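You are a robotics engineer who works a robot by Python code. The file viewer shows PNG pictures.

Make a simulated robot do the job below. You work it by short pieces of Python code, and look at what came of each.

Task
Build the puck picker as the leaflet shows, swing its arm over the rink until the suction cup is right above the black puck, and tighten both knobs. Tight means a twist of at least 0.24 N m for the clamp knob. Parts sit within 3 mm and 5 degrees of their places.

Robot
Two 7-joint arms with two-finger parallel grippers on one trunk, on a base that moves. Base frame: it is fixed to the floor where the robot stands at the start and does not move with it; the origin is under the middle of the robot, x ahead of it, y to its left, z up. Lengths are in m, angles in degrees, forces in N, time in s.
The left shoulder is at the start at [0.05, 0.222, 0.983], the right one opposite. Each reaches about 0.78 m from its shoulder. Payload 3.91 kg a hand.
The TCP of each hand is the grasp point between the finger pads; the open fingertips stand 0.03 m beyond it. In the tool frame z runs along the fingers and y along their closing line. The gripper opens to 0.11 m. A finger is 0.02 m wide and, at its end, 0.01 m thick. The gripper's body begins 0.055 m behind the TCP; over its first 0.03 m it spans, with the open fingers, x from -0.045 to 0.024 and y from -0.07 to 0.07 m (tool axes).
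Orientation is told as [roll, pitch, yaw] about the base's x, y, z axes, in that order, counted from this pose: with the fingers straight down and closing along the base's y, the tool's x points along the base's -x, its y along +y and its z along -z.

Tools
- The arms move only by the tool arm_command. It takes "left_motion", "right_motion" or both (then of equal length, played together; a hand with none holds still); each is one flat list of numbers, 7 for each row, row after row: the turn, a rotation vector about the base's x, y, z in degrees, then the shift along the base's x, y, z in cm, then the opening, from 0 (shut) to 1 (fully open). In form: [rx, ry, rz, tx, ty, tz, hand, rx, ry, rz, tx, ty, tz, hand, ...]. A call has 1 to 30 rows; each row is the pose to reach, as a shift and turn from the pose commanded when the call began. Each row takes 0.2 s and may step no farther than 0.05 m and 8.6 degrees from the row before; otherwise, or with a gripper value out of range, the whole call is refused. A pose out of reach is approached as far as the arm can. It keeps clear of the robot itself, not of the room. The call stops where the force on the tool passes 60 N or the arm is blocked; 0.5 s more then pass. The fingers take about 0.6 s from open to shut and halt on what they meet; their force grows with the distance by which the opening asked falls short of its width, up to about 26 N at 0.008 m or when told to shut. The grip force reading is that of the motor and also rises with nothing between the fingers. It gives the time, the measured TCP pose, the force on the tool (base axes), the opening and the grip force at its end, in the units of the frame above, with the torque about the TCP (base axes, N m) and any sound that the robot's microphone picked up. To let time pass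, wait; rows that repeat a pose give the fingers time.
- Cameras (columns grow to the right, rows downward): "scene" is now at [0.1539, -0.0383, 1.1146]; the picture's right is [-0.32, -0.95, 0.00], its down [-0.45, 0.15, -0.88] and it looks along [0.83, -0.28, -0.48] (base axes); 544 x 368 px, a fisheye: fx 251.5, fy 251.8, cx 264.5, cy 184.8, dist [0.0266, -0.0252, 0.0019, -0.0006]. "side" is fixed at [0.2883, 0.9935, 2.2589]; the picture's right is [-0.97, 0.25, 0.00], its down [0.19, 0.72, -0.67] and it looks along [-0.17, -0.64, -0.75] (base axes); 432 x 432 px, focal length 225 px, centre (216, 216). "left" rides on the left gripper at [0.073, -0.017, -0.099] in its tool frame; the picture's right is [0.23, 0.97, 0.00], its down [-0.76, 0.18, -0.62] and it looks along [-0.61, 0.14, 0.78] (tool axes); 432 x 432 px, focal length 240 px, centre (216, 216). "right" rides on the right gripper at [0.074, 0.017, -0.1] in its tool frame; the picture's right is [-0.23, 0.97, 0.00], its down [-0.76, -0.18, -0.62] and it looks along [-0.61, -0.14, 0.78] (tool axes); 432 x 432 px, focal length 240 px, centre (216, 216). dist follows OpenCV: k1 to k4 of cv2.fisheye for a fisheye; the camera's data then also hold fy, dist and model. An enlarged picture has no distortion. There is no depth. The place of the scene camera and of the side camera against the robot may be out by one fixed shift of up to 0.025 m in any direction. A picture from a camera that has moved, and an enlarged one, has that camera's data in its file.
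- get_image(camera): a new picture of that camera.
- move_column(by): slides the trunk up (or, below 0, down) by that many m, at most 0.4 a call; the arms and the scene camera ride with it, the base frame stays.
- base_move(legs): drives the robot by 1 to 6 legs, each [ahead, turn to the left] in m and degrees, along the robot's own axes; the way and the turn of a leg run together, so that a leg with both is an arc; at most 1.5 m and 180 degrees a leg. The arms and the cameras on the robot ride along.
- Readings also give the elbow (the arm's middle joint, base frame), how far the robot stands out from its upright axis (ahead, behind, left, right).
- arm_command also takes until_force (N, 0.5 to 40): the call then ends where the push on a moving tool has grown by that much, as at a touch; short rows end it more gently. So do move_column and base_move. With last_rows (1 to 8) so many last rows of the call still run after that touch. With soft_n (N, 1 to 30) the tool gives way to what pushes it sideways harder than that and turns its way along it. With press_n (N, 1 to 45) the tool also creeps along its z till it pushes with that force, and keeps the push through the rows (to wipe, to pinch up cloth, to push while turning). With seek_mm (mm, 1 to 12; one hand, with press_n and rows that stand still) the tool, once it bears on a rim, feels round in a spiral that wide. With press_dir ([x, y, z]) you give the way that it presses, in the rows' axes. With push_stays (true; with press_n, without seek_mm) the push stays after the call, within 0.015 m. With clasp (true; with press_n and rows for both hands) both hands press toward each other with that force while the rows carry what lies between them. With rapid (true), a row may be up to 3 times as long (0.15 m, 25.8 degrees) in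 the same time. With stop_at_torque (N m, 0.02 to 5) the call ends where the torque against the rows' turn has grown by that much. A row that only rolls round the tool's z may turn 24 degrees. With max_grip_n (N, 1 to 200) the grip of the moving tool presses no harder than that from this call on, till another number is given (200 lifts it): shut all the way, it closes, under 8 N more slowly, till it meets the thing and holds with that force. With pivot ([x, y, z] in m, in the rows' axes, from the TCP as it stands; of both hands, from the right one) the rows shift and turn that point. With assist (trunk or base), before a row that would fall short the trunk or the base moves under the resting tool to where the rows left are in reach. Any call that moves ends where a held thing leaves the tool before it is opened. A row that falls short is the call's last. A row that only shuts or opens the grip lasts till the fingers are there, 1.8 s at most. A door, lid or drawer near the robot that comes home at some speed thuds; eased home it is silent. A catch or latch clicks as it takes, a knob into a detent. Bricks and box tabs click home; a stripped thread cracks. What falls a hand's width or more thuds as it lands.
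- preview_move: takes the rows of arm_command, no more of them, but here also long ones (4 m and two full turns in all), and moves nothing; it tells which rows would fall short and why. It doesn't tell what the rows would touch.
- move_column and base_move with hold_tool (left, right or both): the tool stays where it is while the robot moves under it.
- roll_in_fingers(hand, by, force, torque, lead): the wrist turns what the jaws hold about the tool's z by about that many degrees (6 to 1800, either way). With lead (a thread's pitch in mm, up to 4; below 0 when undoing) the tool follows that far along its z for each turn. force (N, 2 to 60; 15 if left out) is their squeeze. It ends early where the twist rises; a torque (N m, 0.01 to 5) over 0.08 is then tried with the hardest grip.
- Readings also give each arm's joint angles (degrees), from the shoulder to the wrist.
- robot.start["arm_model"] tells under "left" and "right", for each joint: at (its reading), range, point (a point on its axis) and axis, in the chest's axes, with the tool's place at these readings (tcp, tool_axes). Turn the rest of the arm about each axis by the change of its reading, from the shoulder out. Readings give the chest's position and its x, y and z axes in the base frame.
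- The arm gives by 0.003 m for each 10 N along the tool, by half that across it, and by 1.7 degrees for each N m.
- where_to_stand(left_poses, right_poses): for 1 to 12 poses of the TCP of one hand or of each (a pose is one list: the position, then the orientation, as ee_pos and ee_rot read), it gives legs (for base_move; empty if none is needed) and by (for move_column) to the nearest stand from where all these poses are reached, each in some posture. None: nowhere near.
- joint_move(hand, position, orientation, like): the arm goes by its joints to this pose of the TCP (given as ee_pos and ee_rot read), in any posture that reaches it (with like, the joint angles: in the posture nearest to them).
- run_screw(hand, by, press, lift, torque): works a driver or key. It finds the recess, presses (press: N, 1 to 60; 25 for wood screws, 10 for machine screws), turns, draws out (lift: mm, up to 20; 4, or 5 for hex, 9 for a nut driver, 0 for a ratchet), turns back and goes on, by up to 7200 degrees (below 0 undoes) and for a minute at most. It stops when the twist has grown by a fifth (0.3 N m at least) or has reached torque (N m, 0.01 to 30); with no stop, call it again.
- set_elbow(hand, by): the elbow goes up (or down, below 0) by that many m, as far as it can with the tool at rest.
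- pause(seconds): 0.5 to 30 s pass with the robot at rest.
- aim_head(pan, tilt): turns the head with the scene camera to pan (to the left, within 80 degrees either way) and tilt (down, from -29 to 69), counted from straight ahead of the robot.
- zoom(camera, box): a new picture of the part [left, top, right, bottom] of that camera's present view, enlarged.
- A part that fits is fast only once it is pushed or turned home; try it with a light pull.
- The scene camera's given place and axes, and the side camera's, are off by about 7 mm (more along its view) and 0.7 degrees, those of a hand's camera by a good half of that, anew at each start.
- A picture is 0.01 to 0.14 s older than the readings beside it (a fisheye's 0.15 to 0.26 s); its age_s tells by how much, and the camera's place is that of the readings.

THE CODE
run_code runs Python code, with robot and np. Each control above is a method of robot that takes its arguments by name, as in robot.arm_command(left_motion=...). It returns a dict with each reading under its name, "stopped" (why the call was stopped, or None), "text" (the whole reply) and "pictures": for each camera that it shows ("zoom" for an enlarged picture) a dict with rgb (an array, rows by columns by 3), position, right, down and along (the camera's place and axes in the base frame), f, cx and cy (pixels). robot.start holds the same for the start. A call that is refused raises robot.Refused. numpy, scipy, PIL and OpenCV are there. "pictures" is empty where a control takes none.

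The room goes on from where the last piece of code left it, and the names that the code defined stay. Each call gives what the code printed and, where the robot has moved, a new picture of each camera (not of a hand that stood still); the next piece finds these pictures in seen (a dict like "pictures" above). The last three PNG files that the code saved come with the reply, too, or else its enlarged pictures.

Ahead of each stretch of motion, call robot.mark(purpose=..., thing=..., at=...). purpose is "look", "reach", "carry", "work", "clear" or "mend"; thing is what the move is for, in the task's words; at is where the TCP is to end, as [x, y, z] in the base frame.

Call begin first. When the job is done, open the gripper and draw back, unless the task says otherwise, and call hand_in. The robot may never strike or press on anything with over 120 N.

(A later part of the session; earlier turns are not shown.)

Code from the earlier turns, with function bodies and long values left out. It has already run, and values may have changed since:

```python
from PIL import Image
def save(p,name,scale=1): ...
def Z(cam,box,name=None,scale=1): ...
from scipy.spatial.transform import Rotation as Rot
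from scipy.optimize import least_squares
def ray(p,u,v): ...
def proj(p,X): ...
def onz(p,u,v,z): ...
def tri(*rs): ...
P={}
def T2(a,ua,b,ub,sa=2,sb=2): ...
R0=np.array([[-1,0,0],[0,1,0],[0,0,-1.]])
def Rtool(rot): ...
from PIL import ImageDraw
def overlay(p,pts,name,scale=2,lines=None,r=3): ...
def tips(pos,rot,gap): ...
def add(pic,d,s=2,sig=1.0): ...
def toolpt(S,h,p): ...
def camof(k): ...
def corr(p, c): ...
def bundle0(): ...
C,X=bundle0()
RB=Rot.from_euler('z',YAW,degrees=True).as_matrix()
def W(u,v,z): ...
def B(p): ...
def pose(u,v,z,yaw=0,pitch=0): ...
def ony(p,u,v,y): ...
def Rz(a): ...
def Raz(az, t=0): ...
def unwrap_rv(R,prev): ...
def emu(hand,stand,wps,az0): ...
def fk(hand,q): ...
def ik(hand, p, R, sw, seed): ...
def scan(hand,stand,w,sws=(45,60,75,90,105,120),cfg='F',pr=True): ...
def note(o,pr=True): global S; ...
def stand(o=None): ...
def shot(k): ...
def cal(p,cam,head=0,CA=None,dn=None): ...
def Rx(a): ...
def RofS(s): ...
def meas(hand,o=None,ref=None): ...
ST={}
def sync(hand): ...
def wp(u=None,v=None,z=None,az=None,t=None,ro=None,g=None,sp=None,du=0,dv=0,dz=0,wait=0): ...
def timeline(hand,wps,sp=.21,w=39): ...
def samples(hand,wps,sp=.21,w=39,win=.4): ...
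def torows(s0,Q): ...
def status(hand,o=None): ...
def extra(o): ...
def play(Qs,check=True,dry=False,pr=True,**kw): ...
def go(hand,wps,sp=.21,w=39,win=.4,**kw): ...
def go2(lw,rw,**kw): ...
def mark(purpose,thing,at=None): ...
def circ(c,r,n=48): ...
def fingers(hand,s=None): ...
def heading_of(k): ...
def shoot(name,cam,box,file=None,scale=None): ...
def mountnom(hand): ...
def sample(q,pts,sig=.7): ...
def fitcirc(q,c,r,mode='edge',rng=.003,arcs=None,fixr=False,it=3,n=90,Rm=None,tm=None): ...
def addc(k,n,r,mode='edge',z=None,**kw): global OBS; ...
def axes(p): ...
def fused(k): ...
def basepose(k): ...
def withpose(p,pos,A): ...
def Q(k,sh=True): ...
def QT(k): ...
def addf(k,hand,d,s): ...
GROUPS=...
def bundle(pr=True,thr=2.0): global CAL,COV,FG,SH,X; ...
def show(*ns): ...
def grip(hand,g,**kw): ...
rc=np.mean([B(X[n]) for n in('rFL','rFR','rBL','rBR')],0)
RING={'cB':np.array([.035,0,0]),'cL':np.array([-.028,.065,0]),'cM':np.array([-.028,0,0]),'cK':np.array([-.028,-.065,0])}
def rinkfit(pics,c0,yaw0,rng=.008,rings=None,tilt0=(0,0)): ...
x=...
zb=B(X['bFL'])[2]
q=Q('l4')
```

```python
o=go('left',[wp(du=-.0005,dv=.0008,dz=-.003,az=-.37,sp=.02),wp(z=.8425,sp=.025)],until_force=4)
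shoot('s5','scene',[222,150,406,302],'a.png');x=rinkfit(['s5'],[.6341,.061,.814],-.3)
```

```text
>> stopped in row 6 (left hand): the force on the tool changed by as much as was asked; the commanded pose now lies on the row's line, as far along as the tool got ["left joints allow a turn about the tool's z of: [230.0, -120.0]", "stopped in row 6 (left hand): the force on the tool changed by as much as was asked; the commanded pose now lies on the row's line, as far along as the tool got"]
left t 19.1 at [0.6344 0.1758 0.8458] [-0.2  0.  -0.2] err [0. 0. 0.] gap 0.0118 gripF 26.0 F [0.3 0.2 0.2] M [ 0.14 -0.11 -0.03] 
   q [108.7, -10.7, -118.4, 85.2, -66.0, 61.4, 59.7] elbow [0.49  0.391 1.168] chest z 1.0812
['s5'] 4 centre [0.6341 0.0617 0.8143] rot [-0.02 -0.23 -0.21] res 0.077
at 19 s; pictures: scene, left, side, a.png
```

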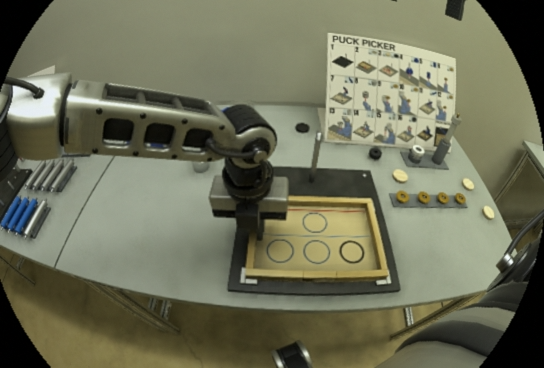

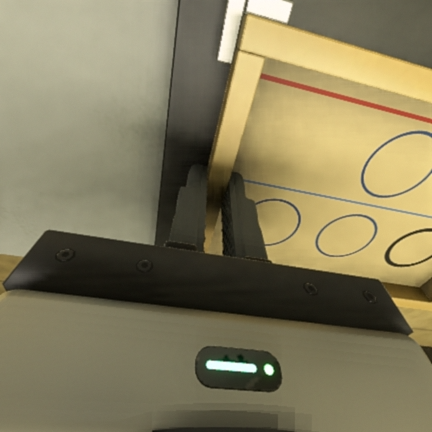

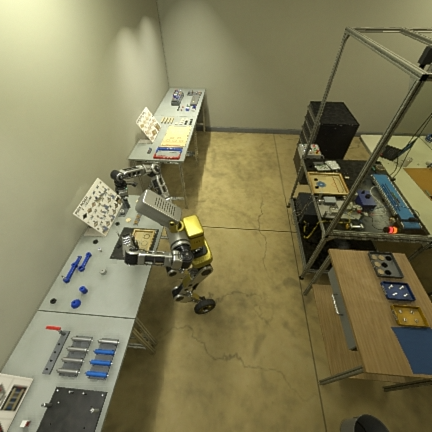

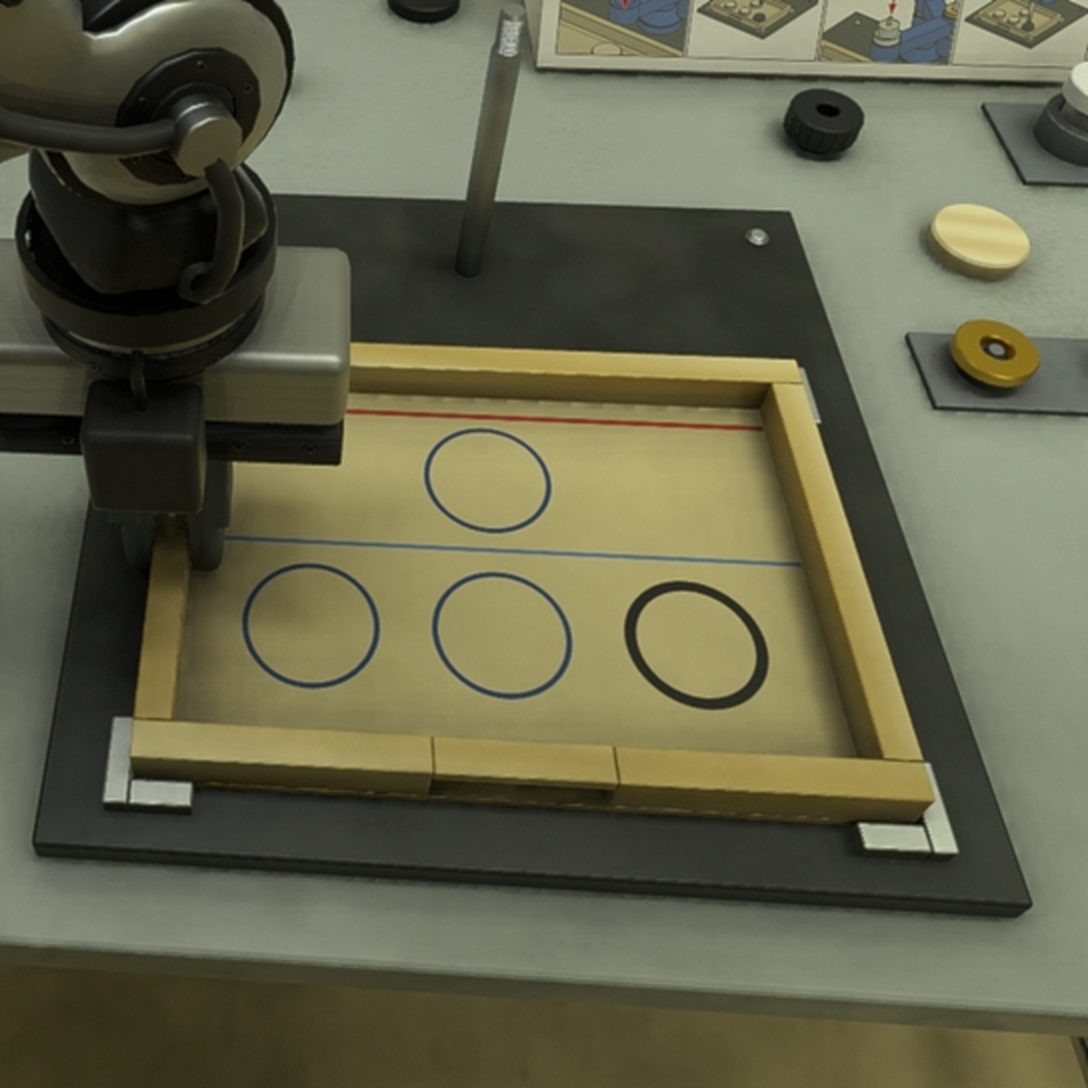

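```python
mark('clear','rink',(.62,.42,1.0))
go('left',[wp(g=.032,wait=.4),wp(dz=.05,sp=.15),wp(.62,.42,1.0,30,0,0,.06)])
def jmove(hand,s,like=None):
    R=RB@Raz(s[3],s[4] if len(s)>4 else 0)
    e=Rot.from_matrix(R@R0.T).as_euler('xyz',degrees=True)
    kw={} if like is None else {'like':[float(x) for x in like]}
    o=note(robot.joint_move(hand=hand,position=[float(x) for x in W(*s[:3])],orientation=[float(x) for x in e],**kw))
    g=ST[hand][6];ST[hand]=np.r_[s[:3],s[3],s[4] if len(s)>4 else 0,0,g];extra(o);status(hand);return o
A=(.258,.1185,25.1,.099)
r=scan('right',A,(.817,-.1716,.90,90),(60,70,80,90))
mark('reach','wooden puck',(.817,-.1716,.8325))
try: jmove('right',(.817,-.1716,.90,90),like=r[2][1])
except robot.Refused as e: print('refused',e)
```

```text
>> None ["left joints allow a turn about the tool's z of: [240.0, -130.0]"]
left t 22.1 at [0.6183 0.4203 1.0005] [29.6  0.1 -0.4] err [-1.7  0.3  0.5] gap 0.0625 gripF 0.1 F [0.5 0.3 0.5] M [0.03 0.04 0.03] 
   q [126.5, 27.0, -120.2, 92.9, -57.8, 78.2, 58.4] elbow [0.364 0.545 1.237] chest z 1.0815
right [0.817, -0.1716, 0.9, 90, 0] robot xyz [ 0.383 -0.5   -0.182]
   60 [  24.   68.   -3.   93. -111.  112.  -61.] margin 3.0 J 6 elbow [ 0.57 -0.28  0.99]
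   70 [-153.  105.  168.   93. -103.  105.  -59.] margin -87.0 J 1 elbow [ 0.57 -0.3   1.02]
   80 [ 40.  82. -33.  93. -96.  98. -58.] margin 17.0 J 6 elbow [ 0.56 -0.31  1.05]
   90 [ 99.  85. -98.  93. -89.  91. -57.] margin 24.0 J 6 elbow [ 0.56 -0.31  1.09]
right t 25.0 at [ 0.818  -0.1718  0.9006] [89.7 -0.   0.1] err [ 1.  -0.2  0.6] gap 0.1098 gripF 0.1 F [ 0.6  0.3 -0.3] M [-0.   -0.02 -0.01] 
   q [40.9, 80.9, -32.7, 92.2, -96.6, 98.8, -57.5] elbow [ 0.566 -0.307  1.048] chest z 1.081
at 25 s; pictures: scene, right, left, side
```

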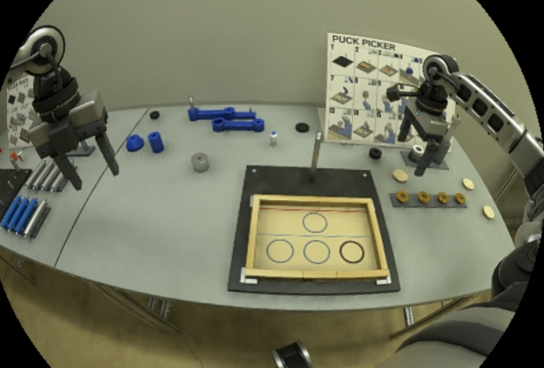

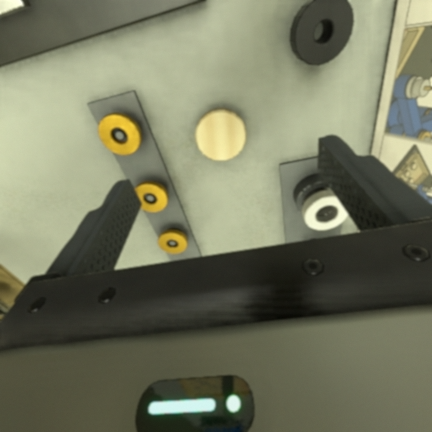

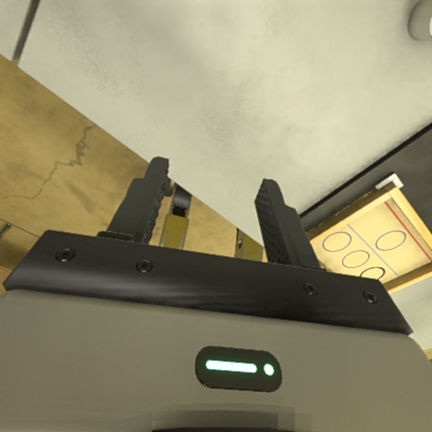

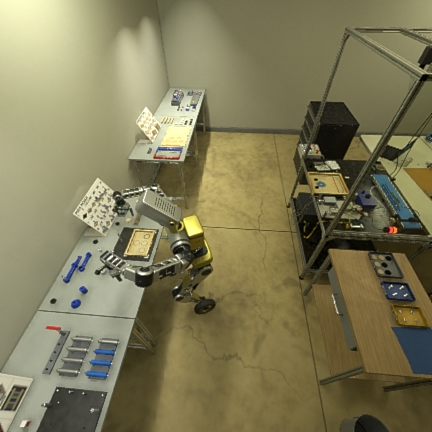

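```python
def samples(hand,wps,sp=.21,w=39,win=.4):
    T,Qw=timeline(hand,wps,sp,w)
    n=max(1,int(np.ceil((T[-1]+win)/.2-1e-6)));k=(n*.2-win)/T[-1];T=T*k
    out=[]
    for i in range(1,n+1):
        ts=i*.2-np.linspace(0,win,9)
        q=[np.interp(ts,T,Qw[:,j]).mean() for j in range(6)]
        j=int(np.clip(np.searchsorted(T,i*.2-win*.75),1,len(T)-1))
        out.append(q+[Qw[j,6] if i<n else Qw[-1,6]])
    return np.array(out)
shoot('r6','right',[80,0,370,270],'a.png');shoot('s6','scene',[222,150,406,302],'b.png');shoot('s6f','scene',[372,115,472,215],'c.png');shoot('l6','left',[290,160,432,302])
```

```text
at 25 s; pictures: a.png, b.png, c.png
```

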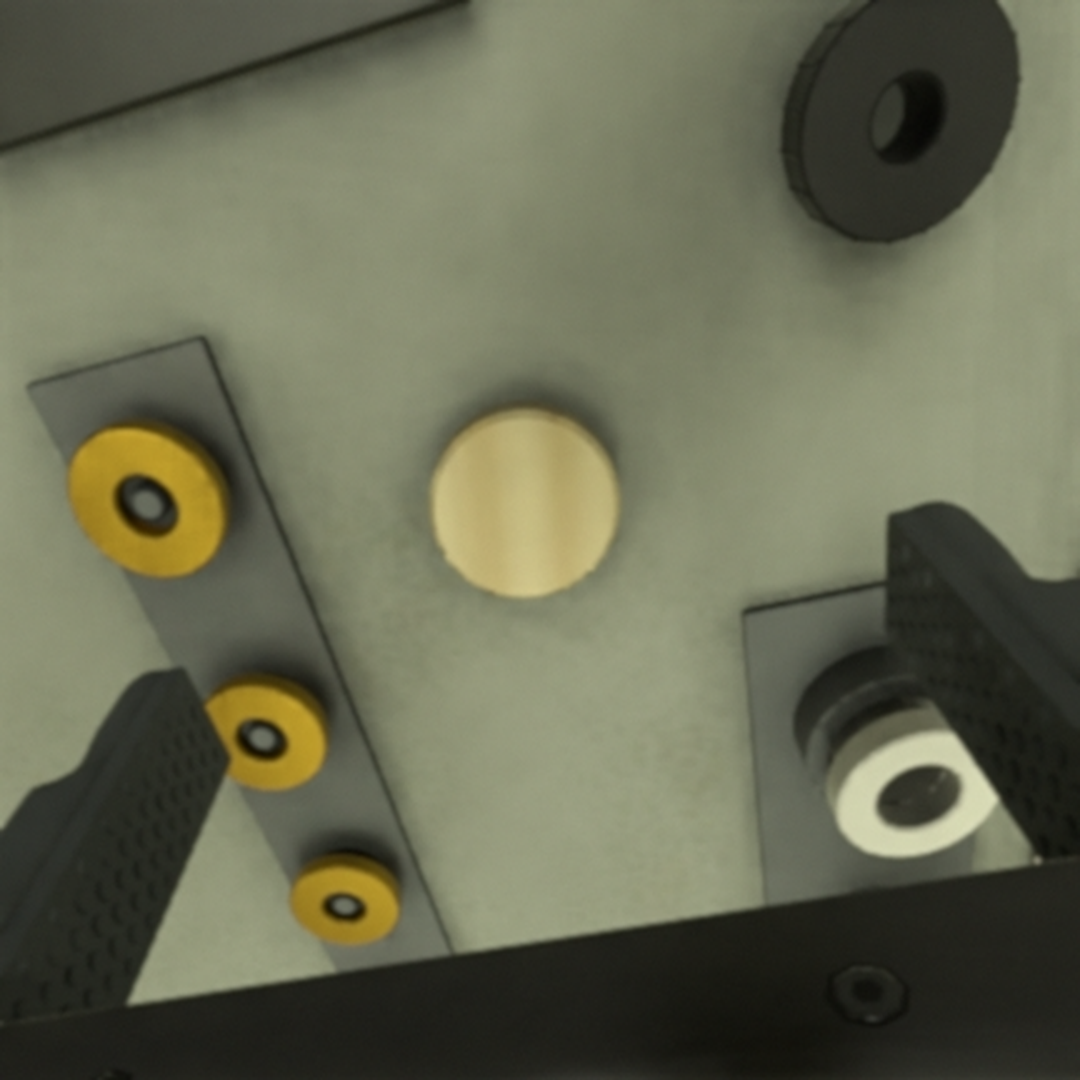

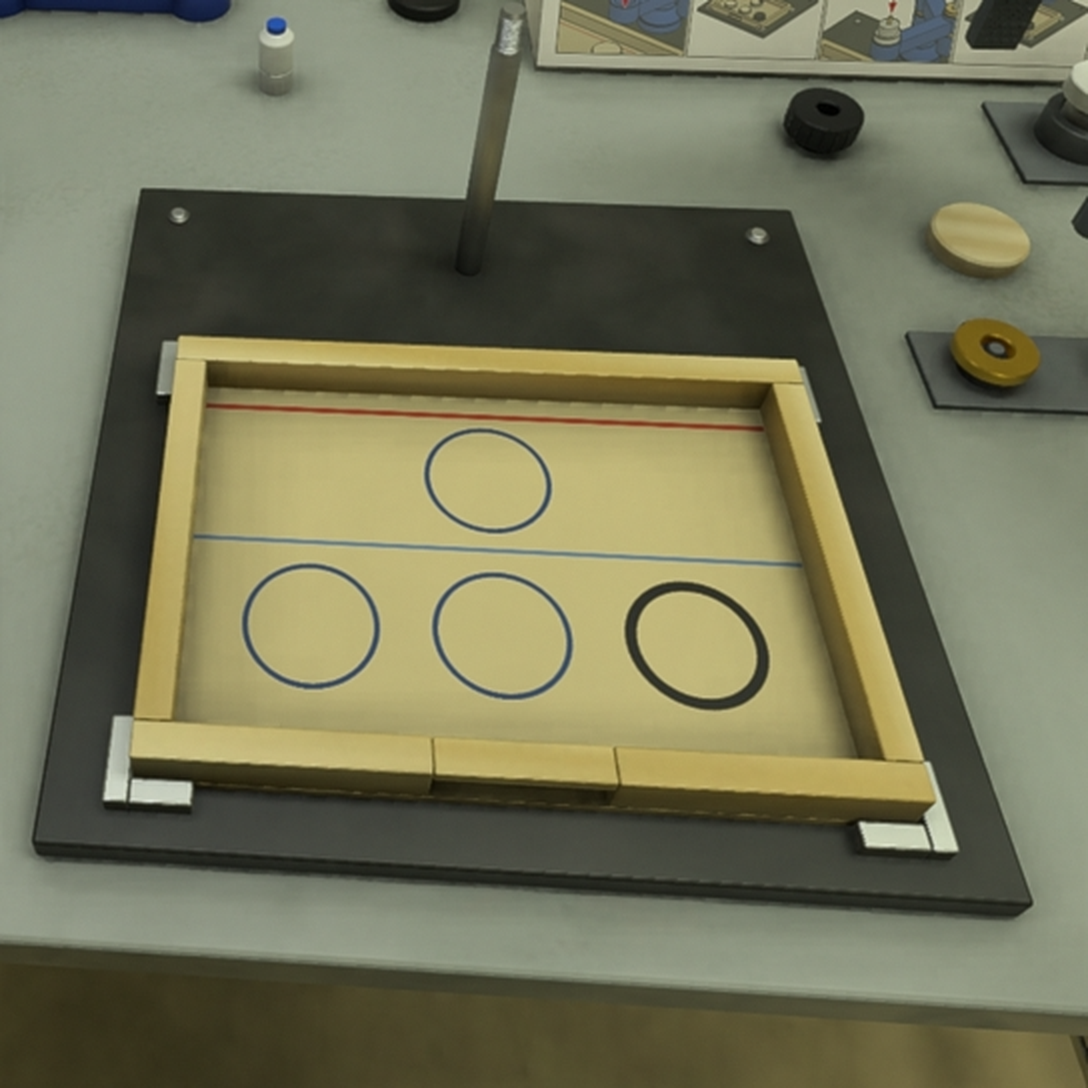

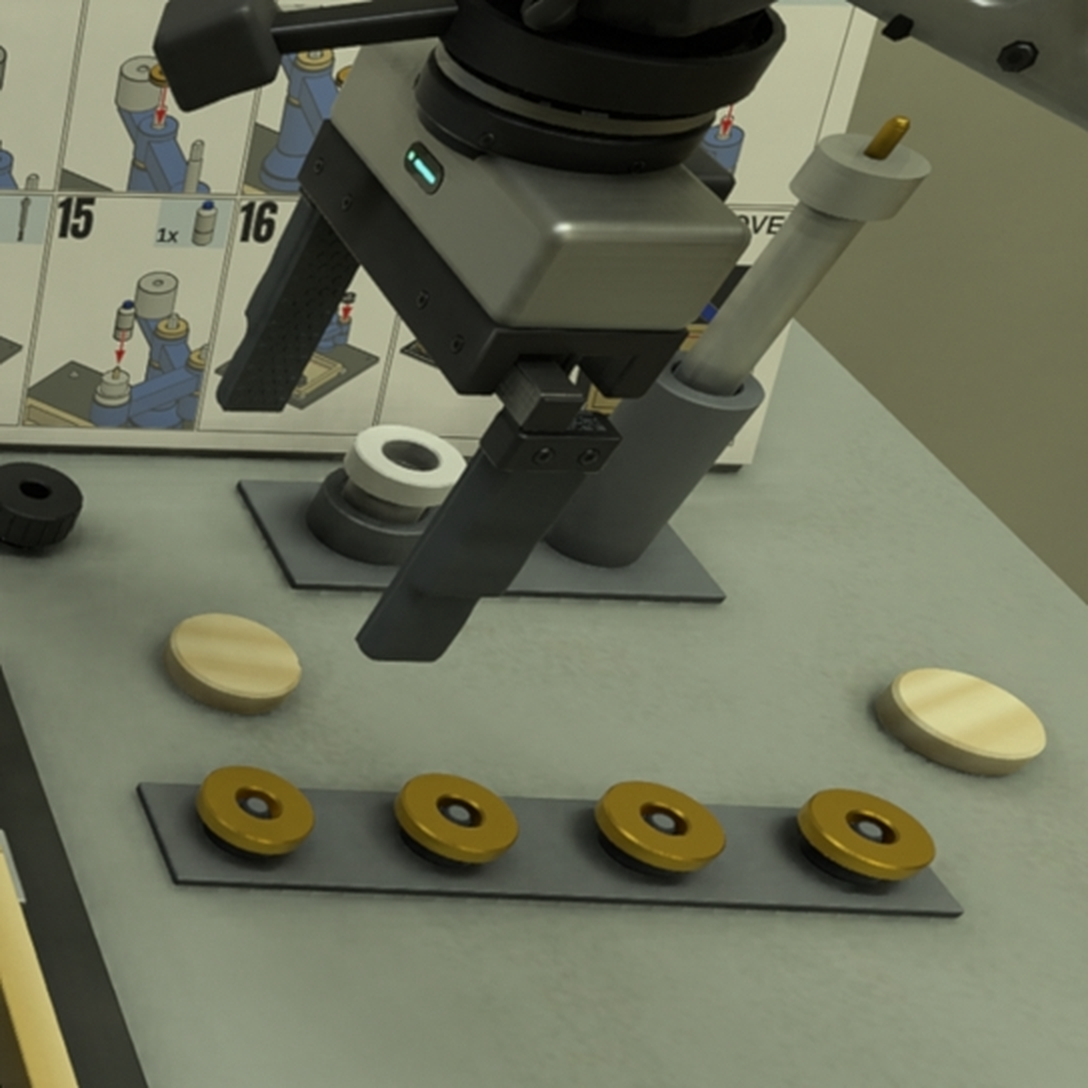

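```python
add('r6',{'w1':(146,505),'w2':(261,738),'w3':(344,905),'knobR':(907,116),'bush':(919,797)},2.5)
addf('r6','right',{'mn':(184,668),'mf':(230,757),'pn':(889,517),'pf':(887,631)},2.5)
add('s6f',{'w1':(256,805),'w2':(458,812),'w3':(661,821),'w4':(870,829),'p1':(235,657),'p2':(968,714),'bush':(409,455),'qpin':(902,120),'knobR':(35,490)})
addf('s6f','right',{'pn':(226,409),'pf':(281,410),'mn':(356,640)},2)
add('s6',{'FL':(33,842),'FR':(1032,904),'BR':(790,211),'BL':(141,188),'screwR':(757,234),'screwL':(179,214),'bFL':(103,802),'bFR':(958,853),'posttop':(513,9),'fit':(276,23)})
addc('r6','p1',.0198,'down',rng=.005)
for n in RING:
    X['d'+n[1]]=W(*(np.array([.6341,.0613,.8124])+Rz(-.25)@RING[n]))
    for k in('s6','l6'):
        try: addc(k,'d'+n[1],.0225,'ring',rng=.005)
        except Exception as e: print(k,n,e)
GROUPS.append(('dB','dL','dM','dK'))
bundle(2);show('p1','p2','p3','pK','dB','dL','dM','dK','posttop','FL','cM','w1','knobR','bush','qpin')
```

```text
r6 p1 [ 1.11 -0.18] r 20.32 res 0.128
s6 dB [1.16 0.02] r 22.69 res 0.035
l6 dB [-0.74 -3.12] r 22.76 res 0.024
s6 dL [0.63 0.33] r 22.68 res 0.015
l6 dL [-1.55 -2.69] r 22.77 res 0.023
s6 dM [0.67 0.03] r 22.68 res 0.018
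l6 dM [-1.45 -3.19] r 22.76 res 0.024
s6 dK [ 0.71 -0.29] r 21.69 res 0.032
l6 dK [-1.36 -3.68] r 21.73 res 0.029
rms 0.675 [(('l2f', 'left', -1, 1), array([5.3, 1.3])), (('l2f', 'left', 1, 1), array([-3.1, -0.8])), (('l2f', 'left', 1, -1), array([-3.4, -3.9]))]
scene [ -0.49  -3.71 -19.03] [-0.267 -0.397  0.534] +- [4.7 2.6 2.9]
side [-9.46 -6.38 -8.14] [ 0.077 -0.286  0.26 ] +- [2.7 3.3 2.4]
left [  0.37   0.09 -10.41] [-0.056  0.027  0.322] +- [0.2 1.  1.3]
right [-1.8   1.96  4.34] [-0.193 -0.614 -0.146] +- [0.2 1.  1.3]
shift [ 6.8895 -5.053  13.0707] finger [ 1.6294  9.4944 31.4255] [0.1569 0.0826 1.631 ]
left [ 0.2687 -0.0154  1.2181] [0.2 0.3 0. ] [-0.04  0.02  0.  ]
left [0.5488 0.0403 1.3177] [ 0.2 -0.4 -0. ] [ 0.03 -0.01  0.02]
left [0.7902 0.2235 1.0989] [ 0.1 -0.  -0. ] [0.   0.01 0.  ]
left [0.8794 0.2709 0.9869] [0.2 0.1 0.2] [-0.  0. -0.]
right [ 0.2235 -0.2556  1.2345] [-0.  -0.1  0.2] [ 0.02 -0.    0.02]
right [ 0.5302 -0.2037  1.3346] [-0.2  0.2  0.2] [-0.02 -0.   -0.02]
right [ 0.5303 -0.2038  1.3346] [-0.1  0.3 -0.1] [-0.03 -0.02 -0.01]
right [ 0.759  -0.3659  1.0013] [-0.1 -0.4  0.6] [ 0.02 -0.    0.01]
scene [ 0.1539 -0.0383  1.1146] [-0.5  0.4 -0.2] [-0.01 -0.02 -0.  ]
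scene [0.4198 0.0029 1.1786] [0.2 0.1 0.1] [-0.01  0.01  0.  ]
scene [0.4198 0.003  1.177 ] [-0.   0.   0.1] [-0.  0.  0.]
scene [0.4198 0.003  1.1779] [ 0.2 -0.6 -0.2] [ 0.02 -0.01 -0.  ]
scene [0.4199 0.0029 1.1788] [ 0.2 -0.1  0.1] [0.   0.02 0.  ]
side [0.2883 0.9935 2.2589] [-0. -0. -0.] [ 0. -0.  0.]
p1 [ 0.8179 -0.1715  0.8084] [0.4 0.4 1.7]
p2 [ 0.8006 -0.3994  0.8086] [0.5 0.8 1.7]
p3 [ 0.7001 -0.4246  0.8086] [0.6 0.9 1.7]
pK [1.0019 0.0685 0.8087] [0.7 0.4 1.7]
dB [0.6687 0.0613 0.8149] [0.5 0.5 1.9]
dL [0.6057 0.1265 0.8149] [0.4 0.4 1.8]
dM [0.6055 0.0616 0.8149] [0.4 0.5 1.9]
dK [ 0.6054 -0.0033  0.8149] [0.4 0.6 1.9]
posttop [0.7841 0.0605 0.9435] [0.4 0.3 1.7]
FL [0.5305 0.2106 0.8098] [0.3 0.3 1.7]
cM [0.6492 0.4111 0.8017] [0.4 0.3 1.7]
w1 [ 0.7428 -0.1495  0.8153] [0.4 0.4 1.7]
knobR [ 0.892  -0.1203  0.8184] [0.5 0.4 1.7]
bush [ 0.8925 -0.2453  0.8381] [0.5 0.5 1.7]
qpin [ 0.891  -0.3247  0.9663] [0.6 0.7 1.7]
at 25 s; pictures: none, as the robot has not moved
```

```python
def zat(k,uv,c,s=2):
    o,d=ray(Q(k),uv[0]/s,uv[1]/s);o=B(o);d=B(d);t=((np.array(c[:2])-o[:2])@d[:2])/(d[:2]@d[:2]);return round(o[2]+t*d[2],4)
print('plate FL bottom',zat('s_plate',(82,872),B(X['FL'])),'FR',zat('s_plate',(1026,871),B(X['FR'])),zat('s1_plate',(36,940),B(X['FL'])),zat('s1_plate',(1022,1000),B(X['FR'])))
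print('rink bottom',zat('s_L',(125,756),B(X['rFL'])),zat('s1_rink',(126,856),B(X['rFL'])),zat('s1_rink',(912,870),B(X['rFR'])),'top',B(X['rFL'])[2])
cm=B(X['dM']);cen=cm+Rz(-.25)@[.028,0,0]
for n,uv,l in[('FL',(131,750),(-.085,.12)),('FR',(934,801),(-.085,-.12)),('BL',(179,336),(.085,.12)),('BR',(797,359),(.085,-.12))]:
    print(n,zat('s6',uv,cen+Rz(-.25)@[*l,0]))
print('front bottom',zat('s6',(300,793),cen+[-.085,.06,0]),zat('s6',(700,815),cen+[-.085,-.058,0]))
shoot('s6z','scene',[236,255,286,305],'a.png');shoot('s6y','scene',[350,250,400,300],'b.png');shoot('d6z','side',[115,225,165,275],'c.png')
```

```text
plate FL bottom 0.7992 FR 0.7997 0.7978 0.8006
rink bottom 0.799 0.7979 0.7982 top 0.819082031053961
FL 0.8369
FR 0.8315
BL 0.8318
BR 0.8328
front bottom 0.8123 0.8099
at 25 s; pictures: a.png, b.png, c.png
```

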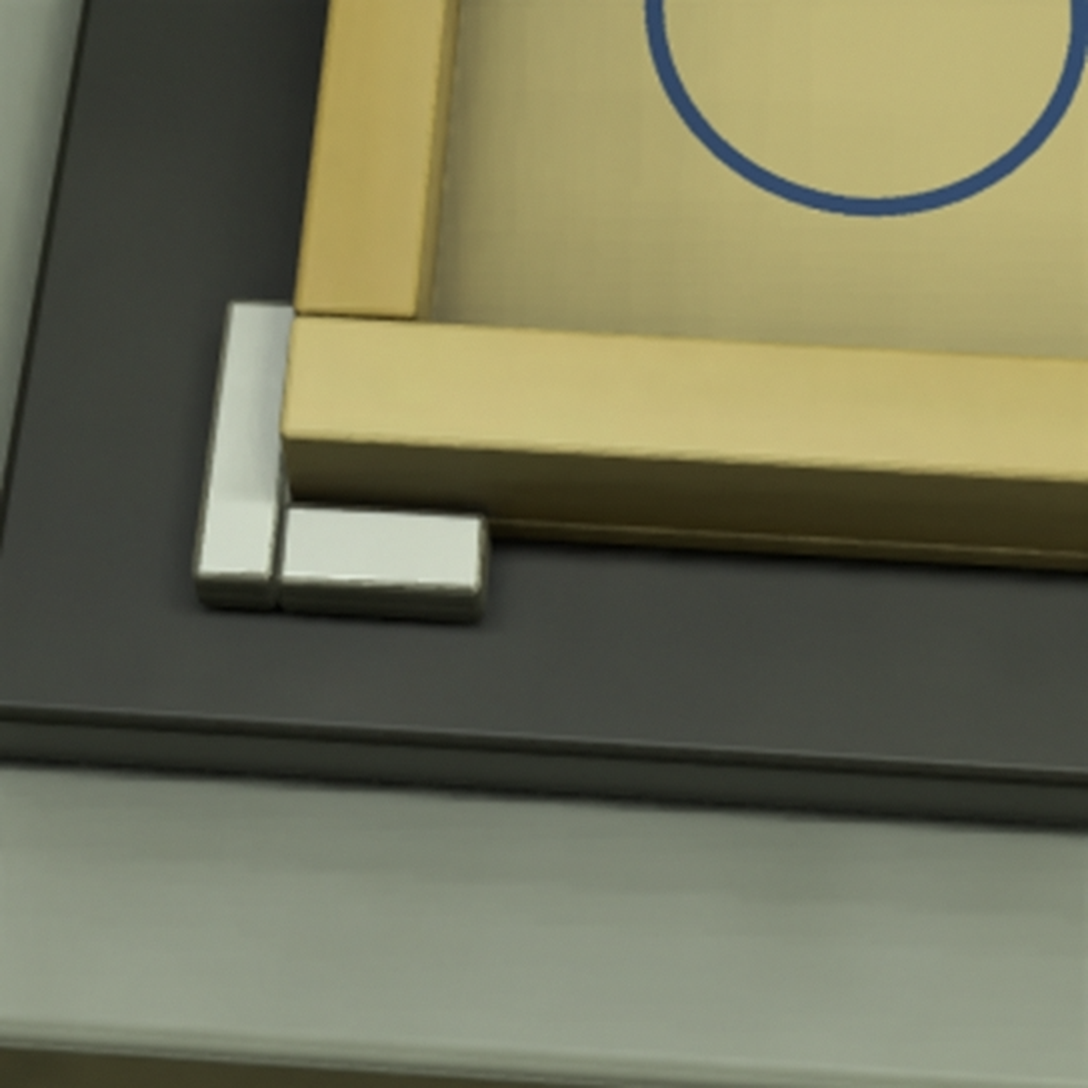

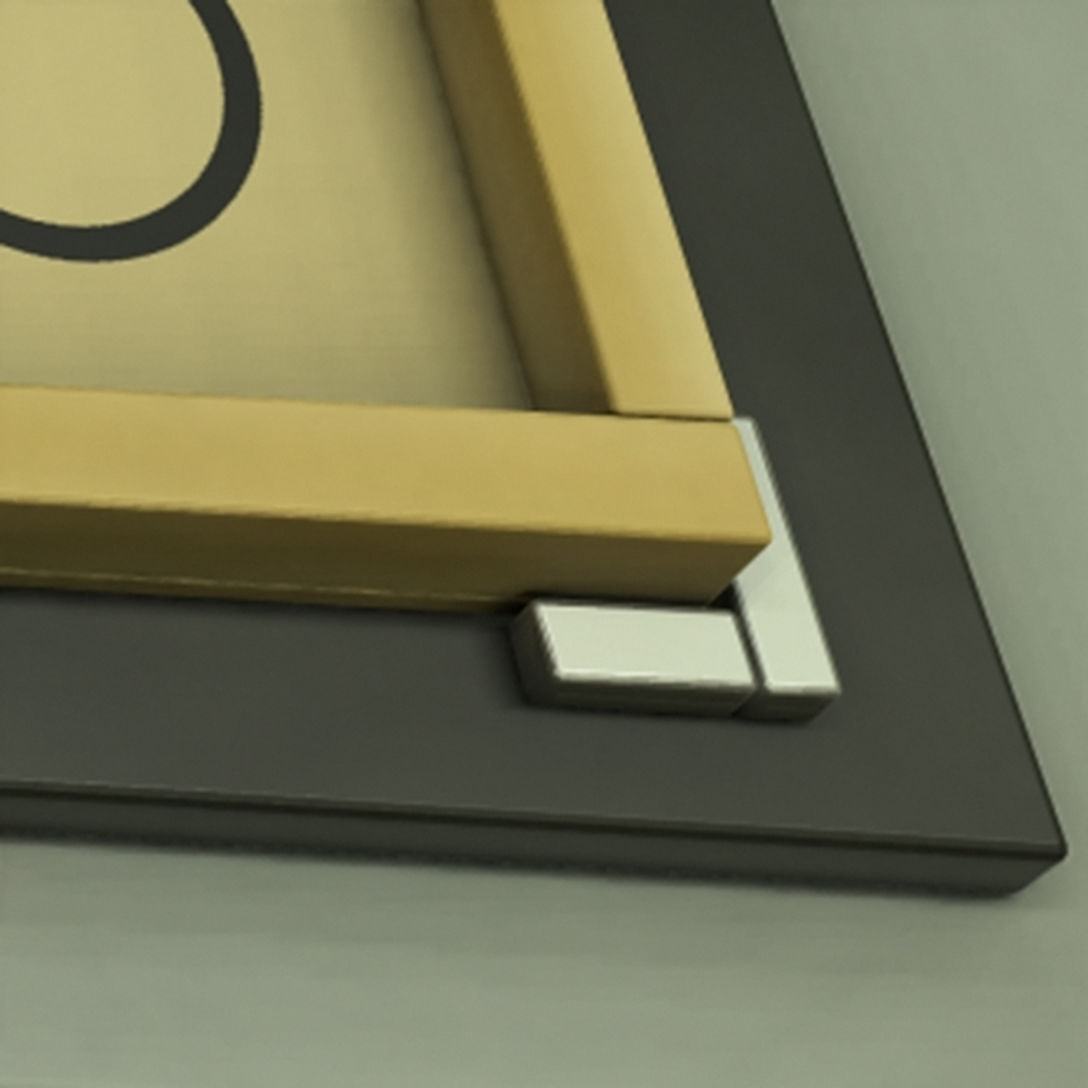

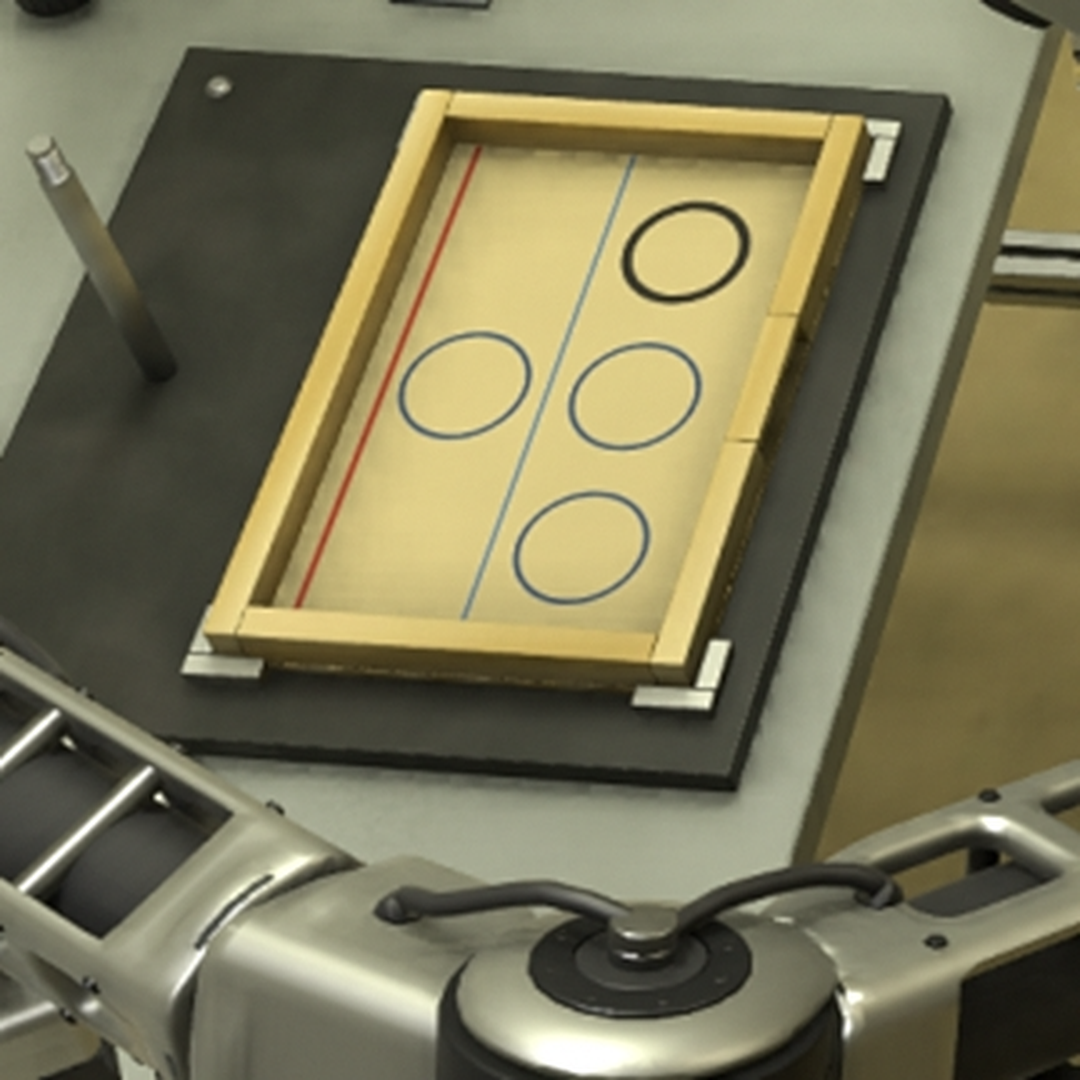

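```python
p=B(X['p1'])
go('right',[wp(p[0],p[1],.87,g=.058,sp=.1),wp(z=.8322,sp=.09)])
grip('right',0)
d=B(X['dL'])
mark('carry','wooden puck',(d[0],d[1],.848))
go('right',[wp(dz=.05,sp=.16),wp(.76,-.11,.897),wp(d[0]+.015,d[1]-.02,.897),wp(d[0],d[1],.863,sp=.12)])
shoot('r7','right',[130,70,330,270],'a.png')
```

```text
>> None ["right joints allow a turn about the tool's z of: [230.0, -110.0]"]
right t 26.4 at [ 0.8169 -0.171   0.8306] [89.8  0.   0.2] err [-1.1  0.6 -1.6] gap 0.0576 gripF 0.0 F [-0.7 -0.4  0.8] M [ 0.02 -0.03  0.04] 
   q [33.2, 79.9, -36.4, 90.9, -98.4, 87.5, -57.8] elbow [ 0.562 -0.305  1.039] chest z 1.0811
  >> None ["right joints allow a turn about the tool's z of: [230.0, -110.0]"]
right t 27.4 at [ 0.8169 -0.171   0.8306] [89.8  0.   0.2] err [-1.1  0.6 -1.6] gap 0.0396 gripF 26.3 F [0.6 1.  0. ] M [-0.01 -0.   -0.02] 
   q [33.2, 79.9, -36.4, 90.9, -98.4, 87.4, -57.8] elbow [ 0.563 -0.307  1.037] chest z 1.0811
  >> None ["right joints allow a turn about the tool's z of: [160.0, -190.0]"]
right t 30.6 at [0.6055 0.1268 0.8618] [89.8  0.   0.2] err [-0.2  0.3 -1.2] gap 0.0396 gripF 26.4 F [0.6 0.6 0.6] M [ 0.01 -0.01  0.01] 
   q [68.3, 44.6, -73.6, 129.8, -101.3, 100.2, 17.3] elbow [ 0.671 -0.151  1.008] chest z 1.0813
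at 31 s; pictures: scene, right, side, a.png
```

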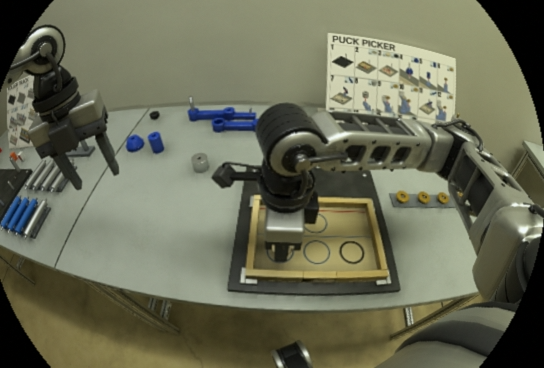

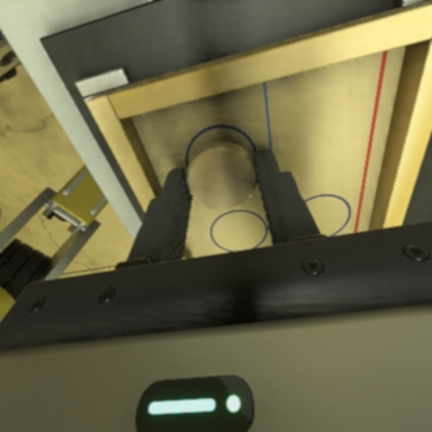

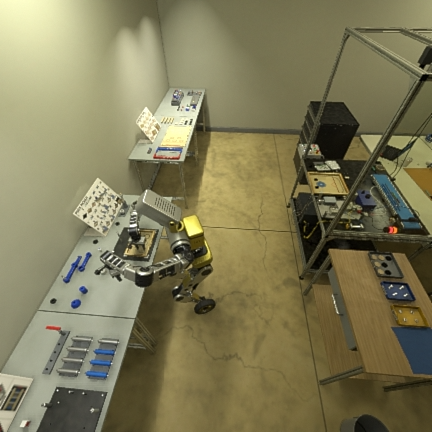

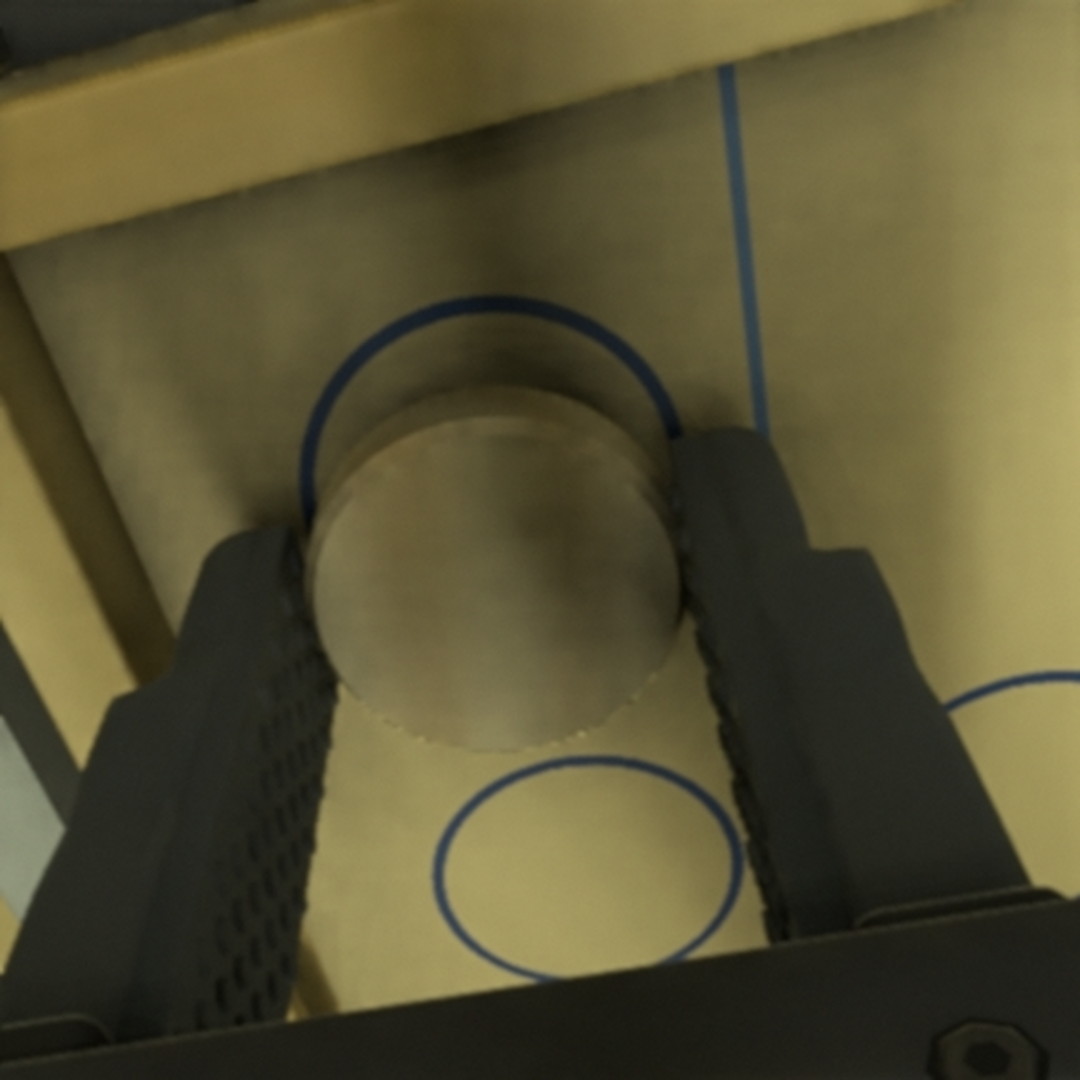

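```python
I3=np.eye(3)
def tcirc(c,r,n=48):
    a=np.linspace(0,2*np.pi,n+1);return np.array([[c[0]+r*np.cos(x),c[1]+r*np.sin(x),c[2]] for x in a])
def t2b(k,pt):
    p,R=fused(k);return B(p+R@np.array(pt,float))
def ov2(k,name,tool=(),world=(),scale=None):
    p=P[k];scale=scale or (2 if camof(k)=='scene' else 2.5)
    im=Image.fromarray(p['rgb'].astype(np.uint8)); im=im.resize((int(im.width*scale),int(im.height*scale)),Image.LANCZOS);d=ImageDraw.Draw(im)
    for L in tool: d.line([tuple(x) for x in proj(QT(k),L)*scale],fill=(255,0,0))
    for L in world: d.line([tuple(x) for x in proj(Q(k),L)*scale],fill=(0,255,0))
    im.save(name)
q=QT('r7')
ct,r,e,_=fitcirc(q,[0,0,.0229],.0198,'edge',rng=.002,arcs=[(125,235)],fixr=True,Rm=I3);print('top far edge',ct,e)
cb,r,e,_=fitcirc(q,[0,0,.0322],.0198,'edge',rng=.002,arcs=[(-45,45)],fixr=True,Rm=I3);print('bottom near edge',cb,e)
cr,r,e,_=fitcirc(Q('r7'),[*B(X['dL'])[:2],.8145],.0225,'ring',rng=.003,arcs=[(20,160)],fixr=True);print('ring',cr,e,B(X['dL']))
print('puck in bench',t2b('r7',(ct+cb)/2))
addc('r7','dM',.0225,'ring',arcs=[(-50,230)])
ov2('r7','a.png',[tcirc([0,0,.0229],.0198),tcirc([0,0,.0322],.0198)],[circ(B(X['dL']),.0225),circ(B(X['dM']),.0225)])
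```

```text
top far edge [-0.0003 -0.0003  0.0229] 0.11123825061573958
bottom near edge [0.0002 0.0002 0.0322] 0.06840945592340511
ring [0.6053 0.1277 0.8145] 0.031281918987217244 [0.6057 0.1265 0.8149]
puck in bench [0.6052 0.1269 0.8347]
r7 dM [-0.35  0.88] r 22.67 res 0.016
at 31 s; pictures: a.png
```

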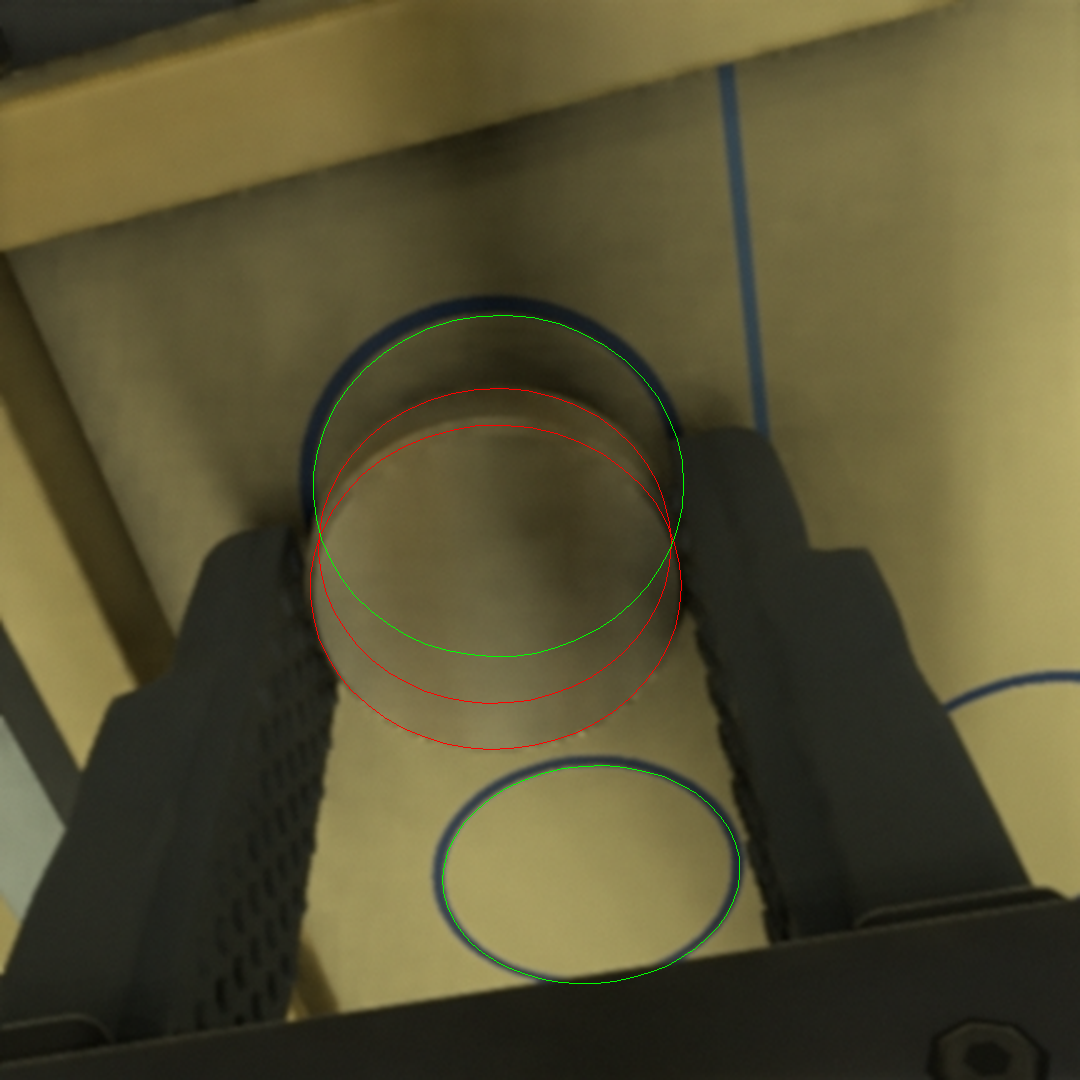

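```python
o=go('right',[wp(dv=.0004,z=.845,sp=.025)],until_force=3)
assert .845<meas('right')[2]<.851
p=B(X['p3'])
mark('reach','wooden puck',(p[0],p[1],.832))
wps=[wp(g=.054,wait=.4),wp(dz=.045,sp=.16),wp(.63,-.05,.90),wp(p[0]-.01,p[1]+.03,.90,g=.058),wp(p[0],p[1],.872,sp=.12)]
go('right',wps)
shoot('r8','right',[130,30,330,230],'a.png');shoot('s8','scene',[250,200,380,290],'b.png')
c,r,e,_=fitcirc(Q('r8'),p,.0203,'down',rng=.005);print(c,r,e,p)
```

```text
>> stopped in row 6 (right hand): the force on the tool changed by as much as was asked; the commanded pose now lies on the row's line, as far along as the tool got ["right joints allow a turn about the tool's z of: [160.0, -190.0]", "stopped in row 6 (right hand): the force on the tool changed by as much as was asked; the commanded pose now lies on the row's line, as far along as the tool got"]
right t 32.4 at [0.6054 0.1267 0.8469] [89.8  0.   0.1] err [0. 0. 0.] gap 0.0396 gripF 25.7 F [0.3 0.9 0.7] M [ 0.04  0.01 -0.01] 
   q [66.6, 44.7, -74.9, 129.4, -103.9, 98.8, 16.7] elbow [ 0.668 -0.151  0.998] chest z 1.0812
  >> None ["right joints allow a turn about the tool's z of: [350.0, -70.0]"]
right t 37.1 at [ 0.7001 -0.4238  0.8722] [89.7  0.2  0.1] err [0.  0.7 0.2] gap 0.0577 gripF 0.1 F [ 0.3 -0.8  0. ] M [-0.02  0.02  0.  ] 
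   q [66.6, 114.7, -84.1, 80.6, -77.5, 76.7, -99.8] elbow [ 0.427 -0.358  1.127] chest z 1.0797
[ 0.7005 -0.4246  0.8086] 0.0204683980799031 0.055605778903924236 [ 0.7001 -0.4246  0.8086]
at 37 s; pictures: scene, right, side, a.png, b.png
```

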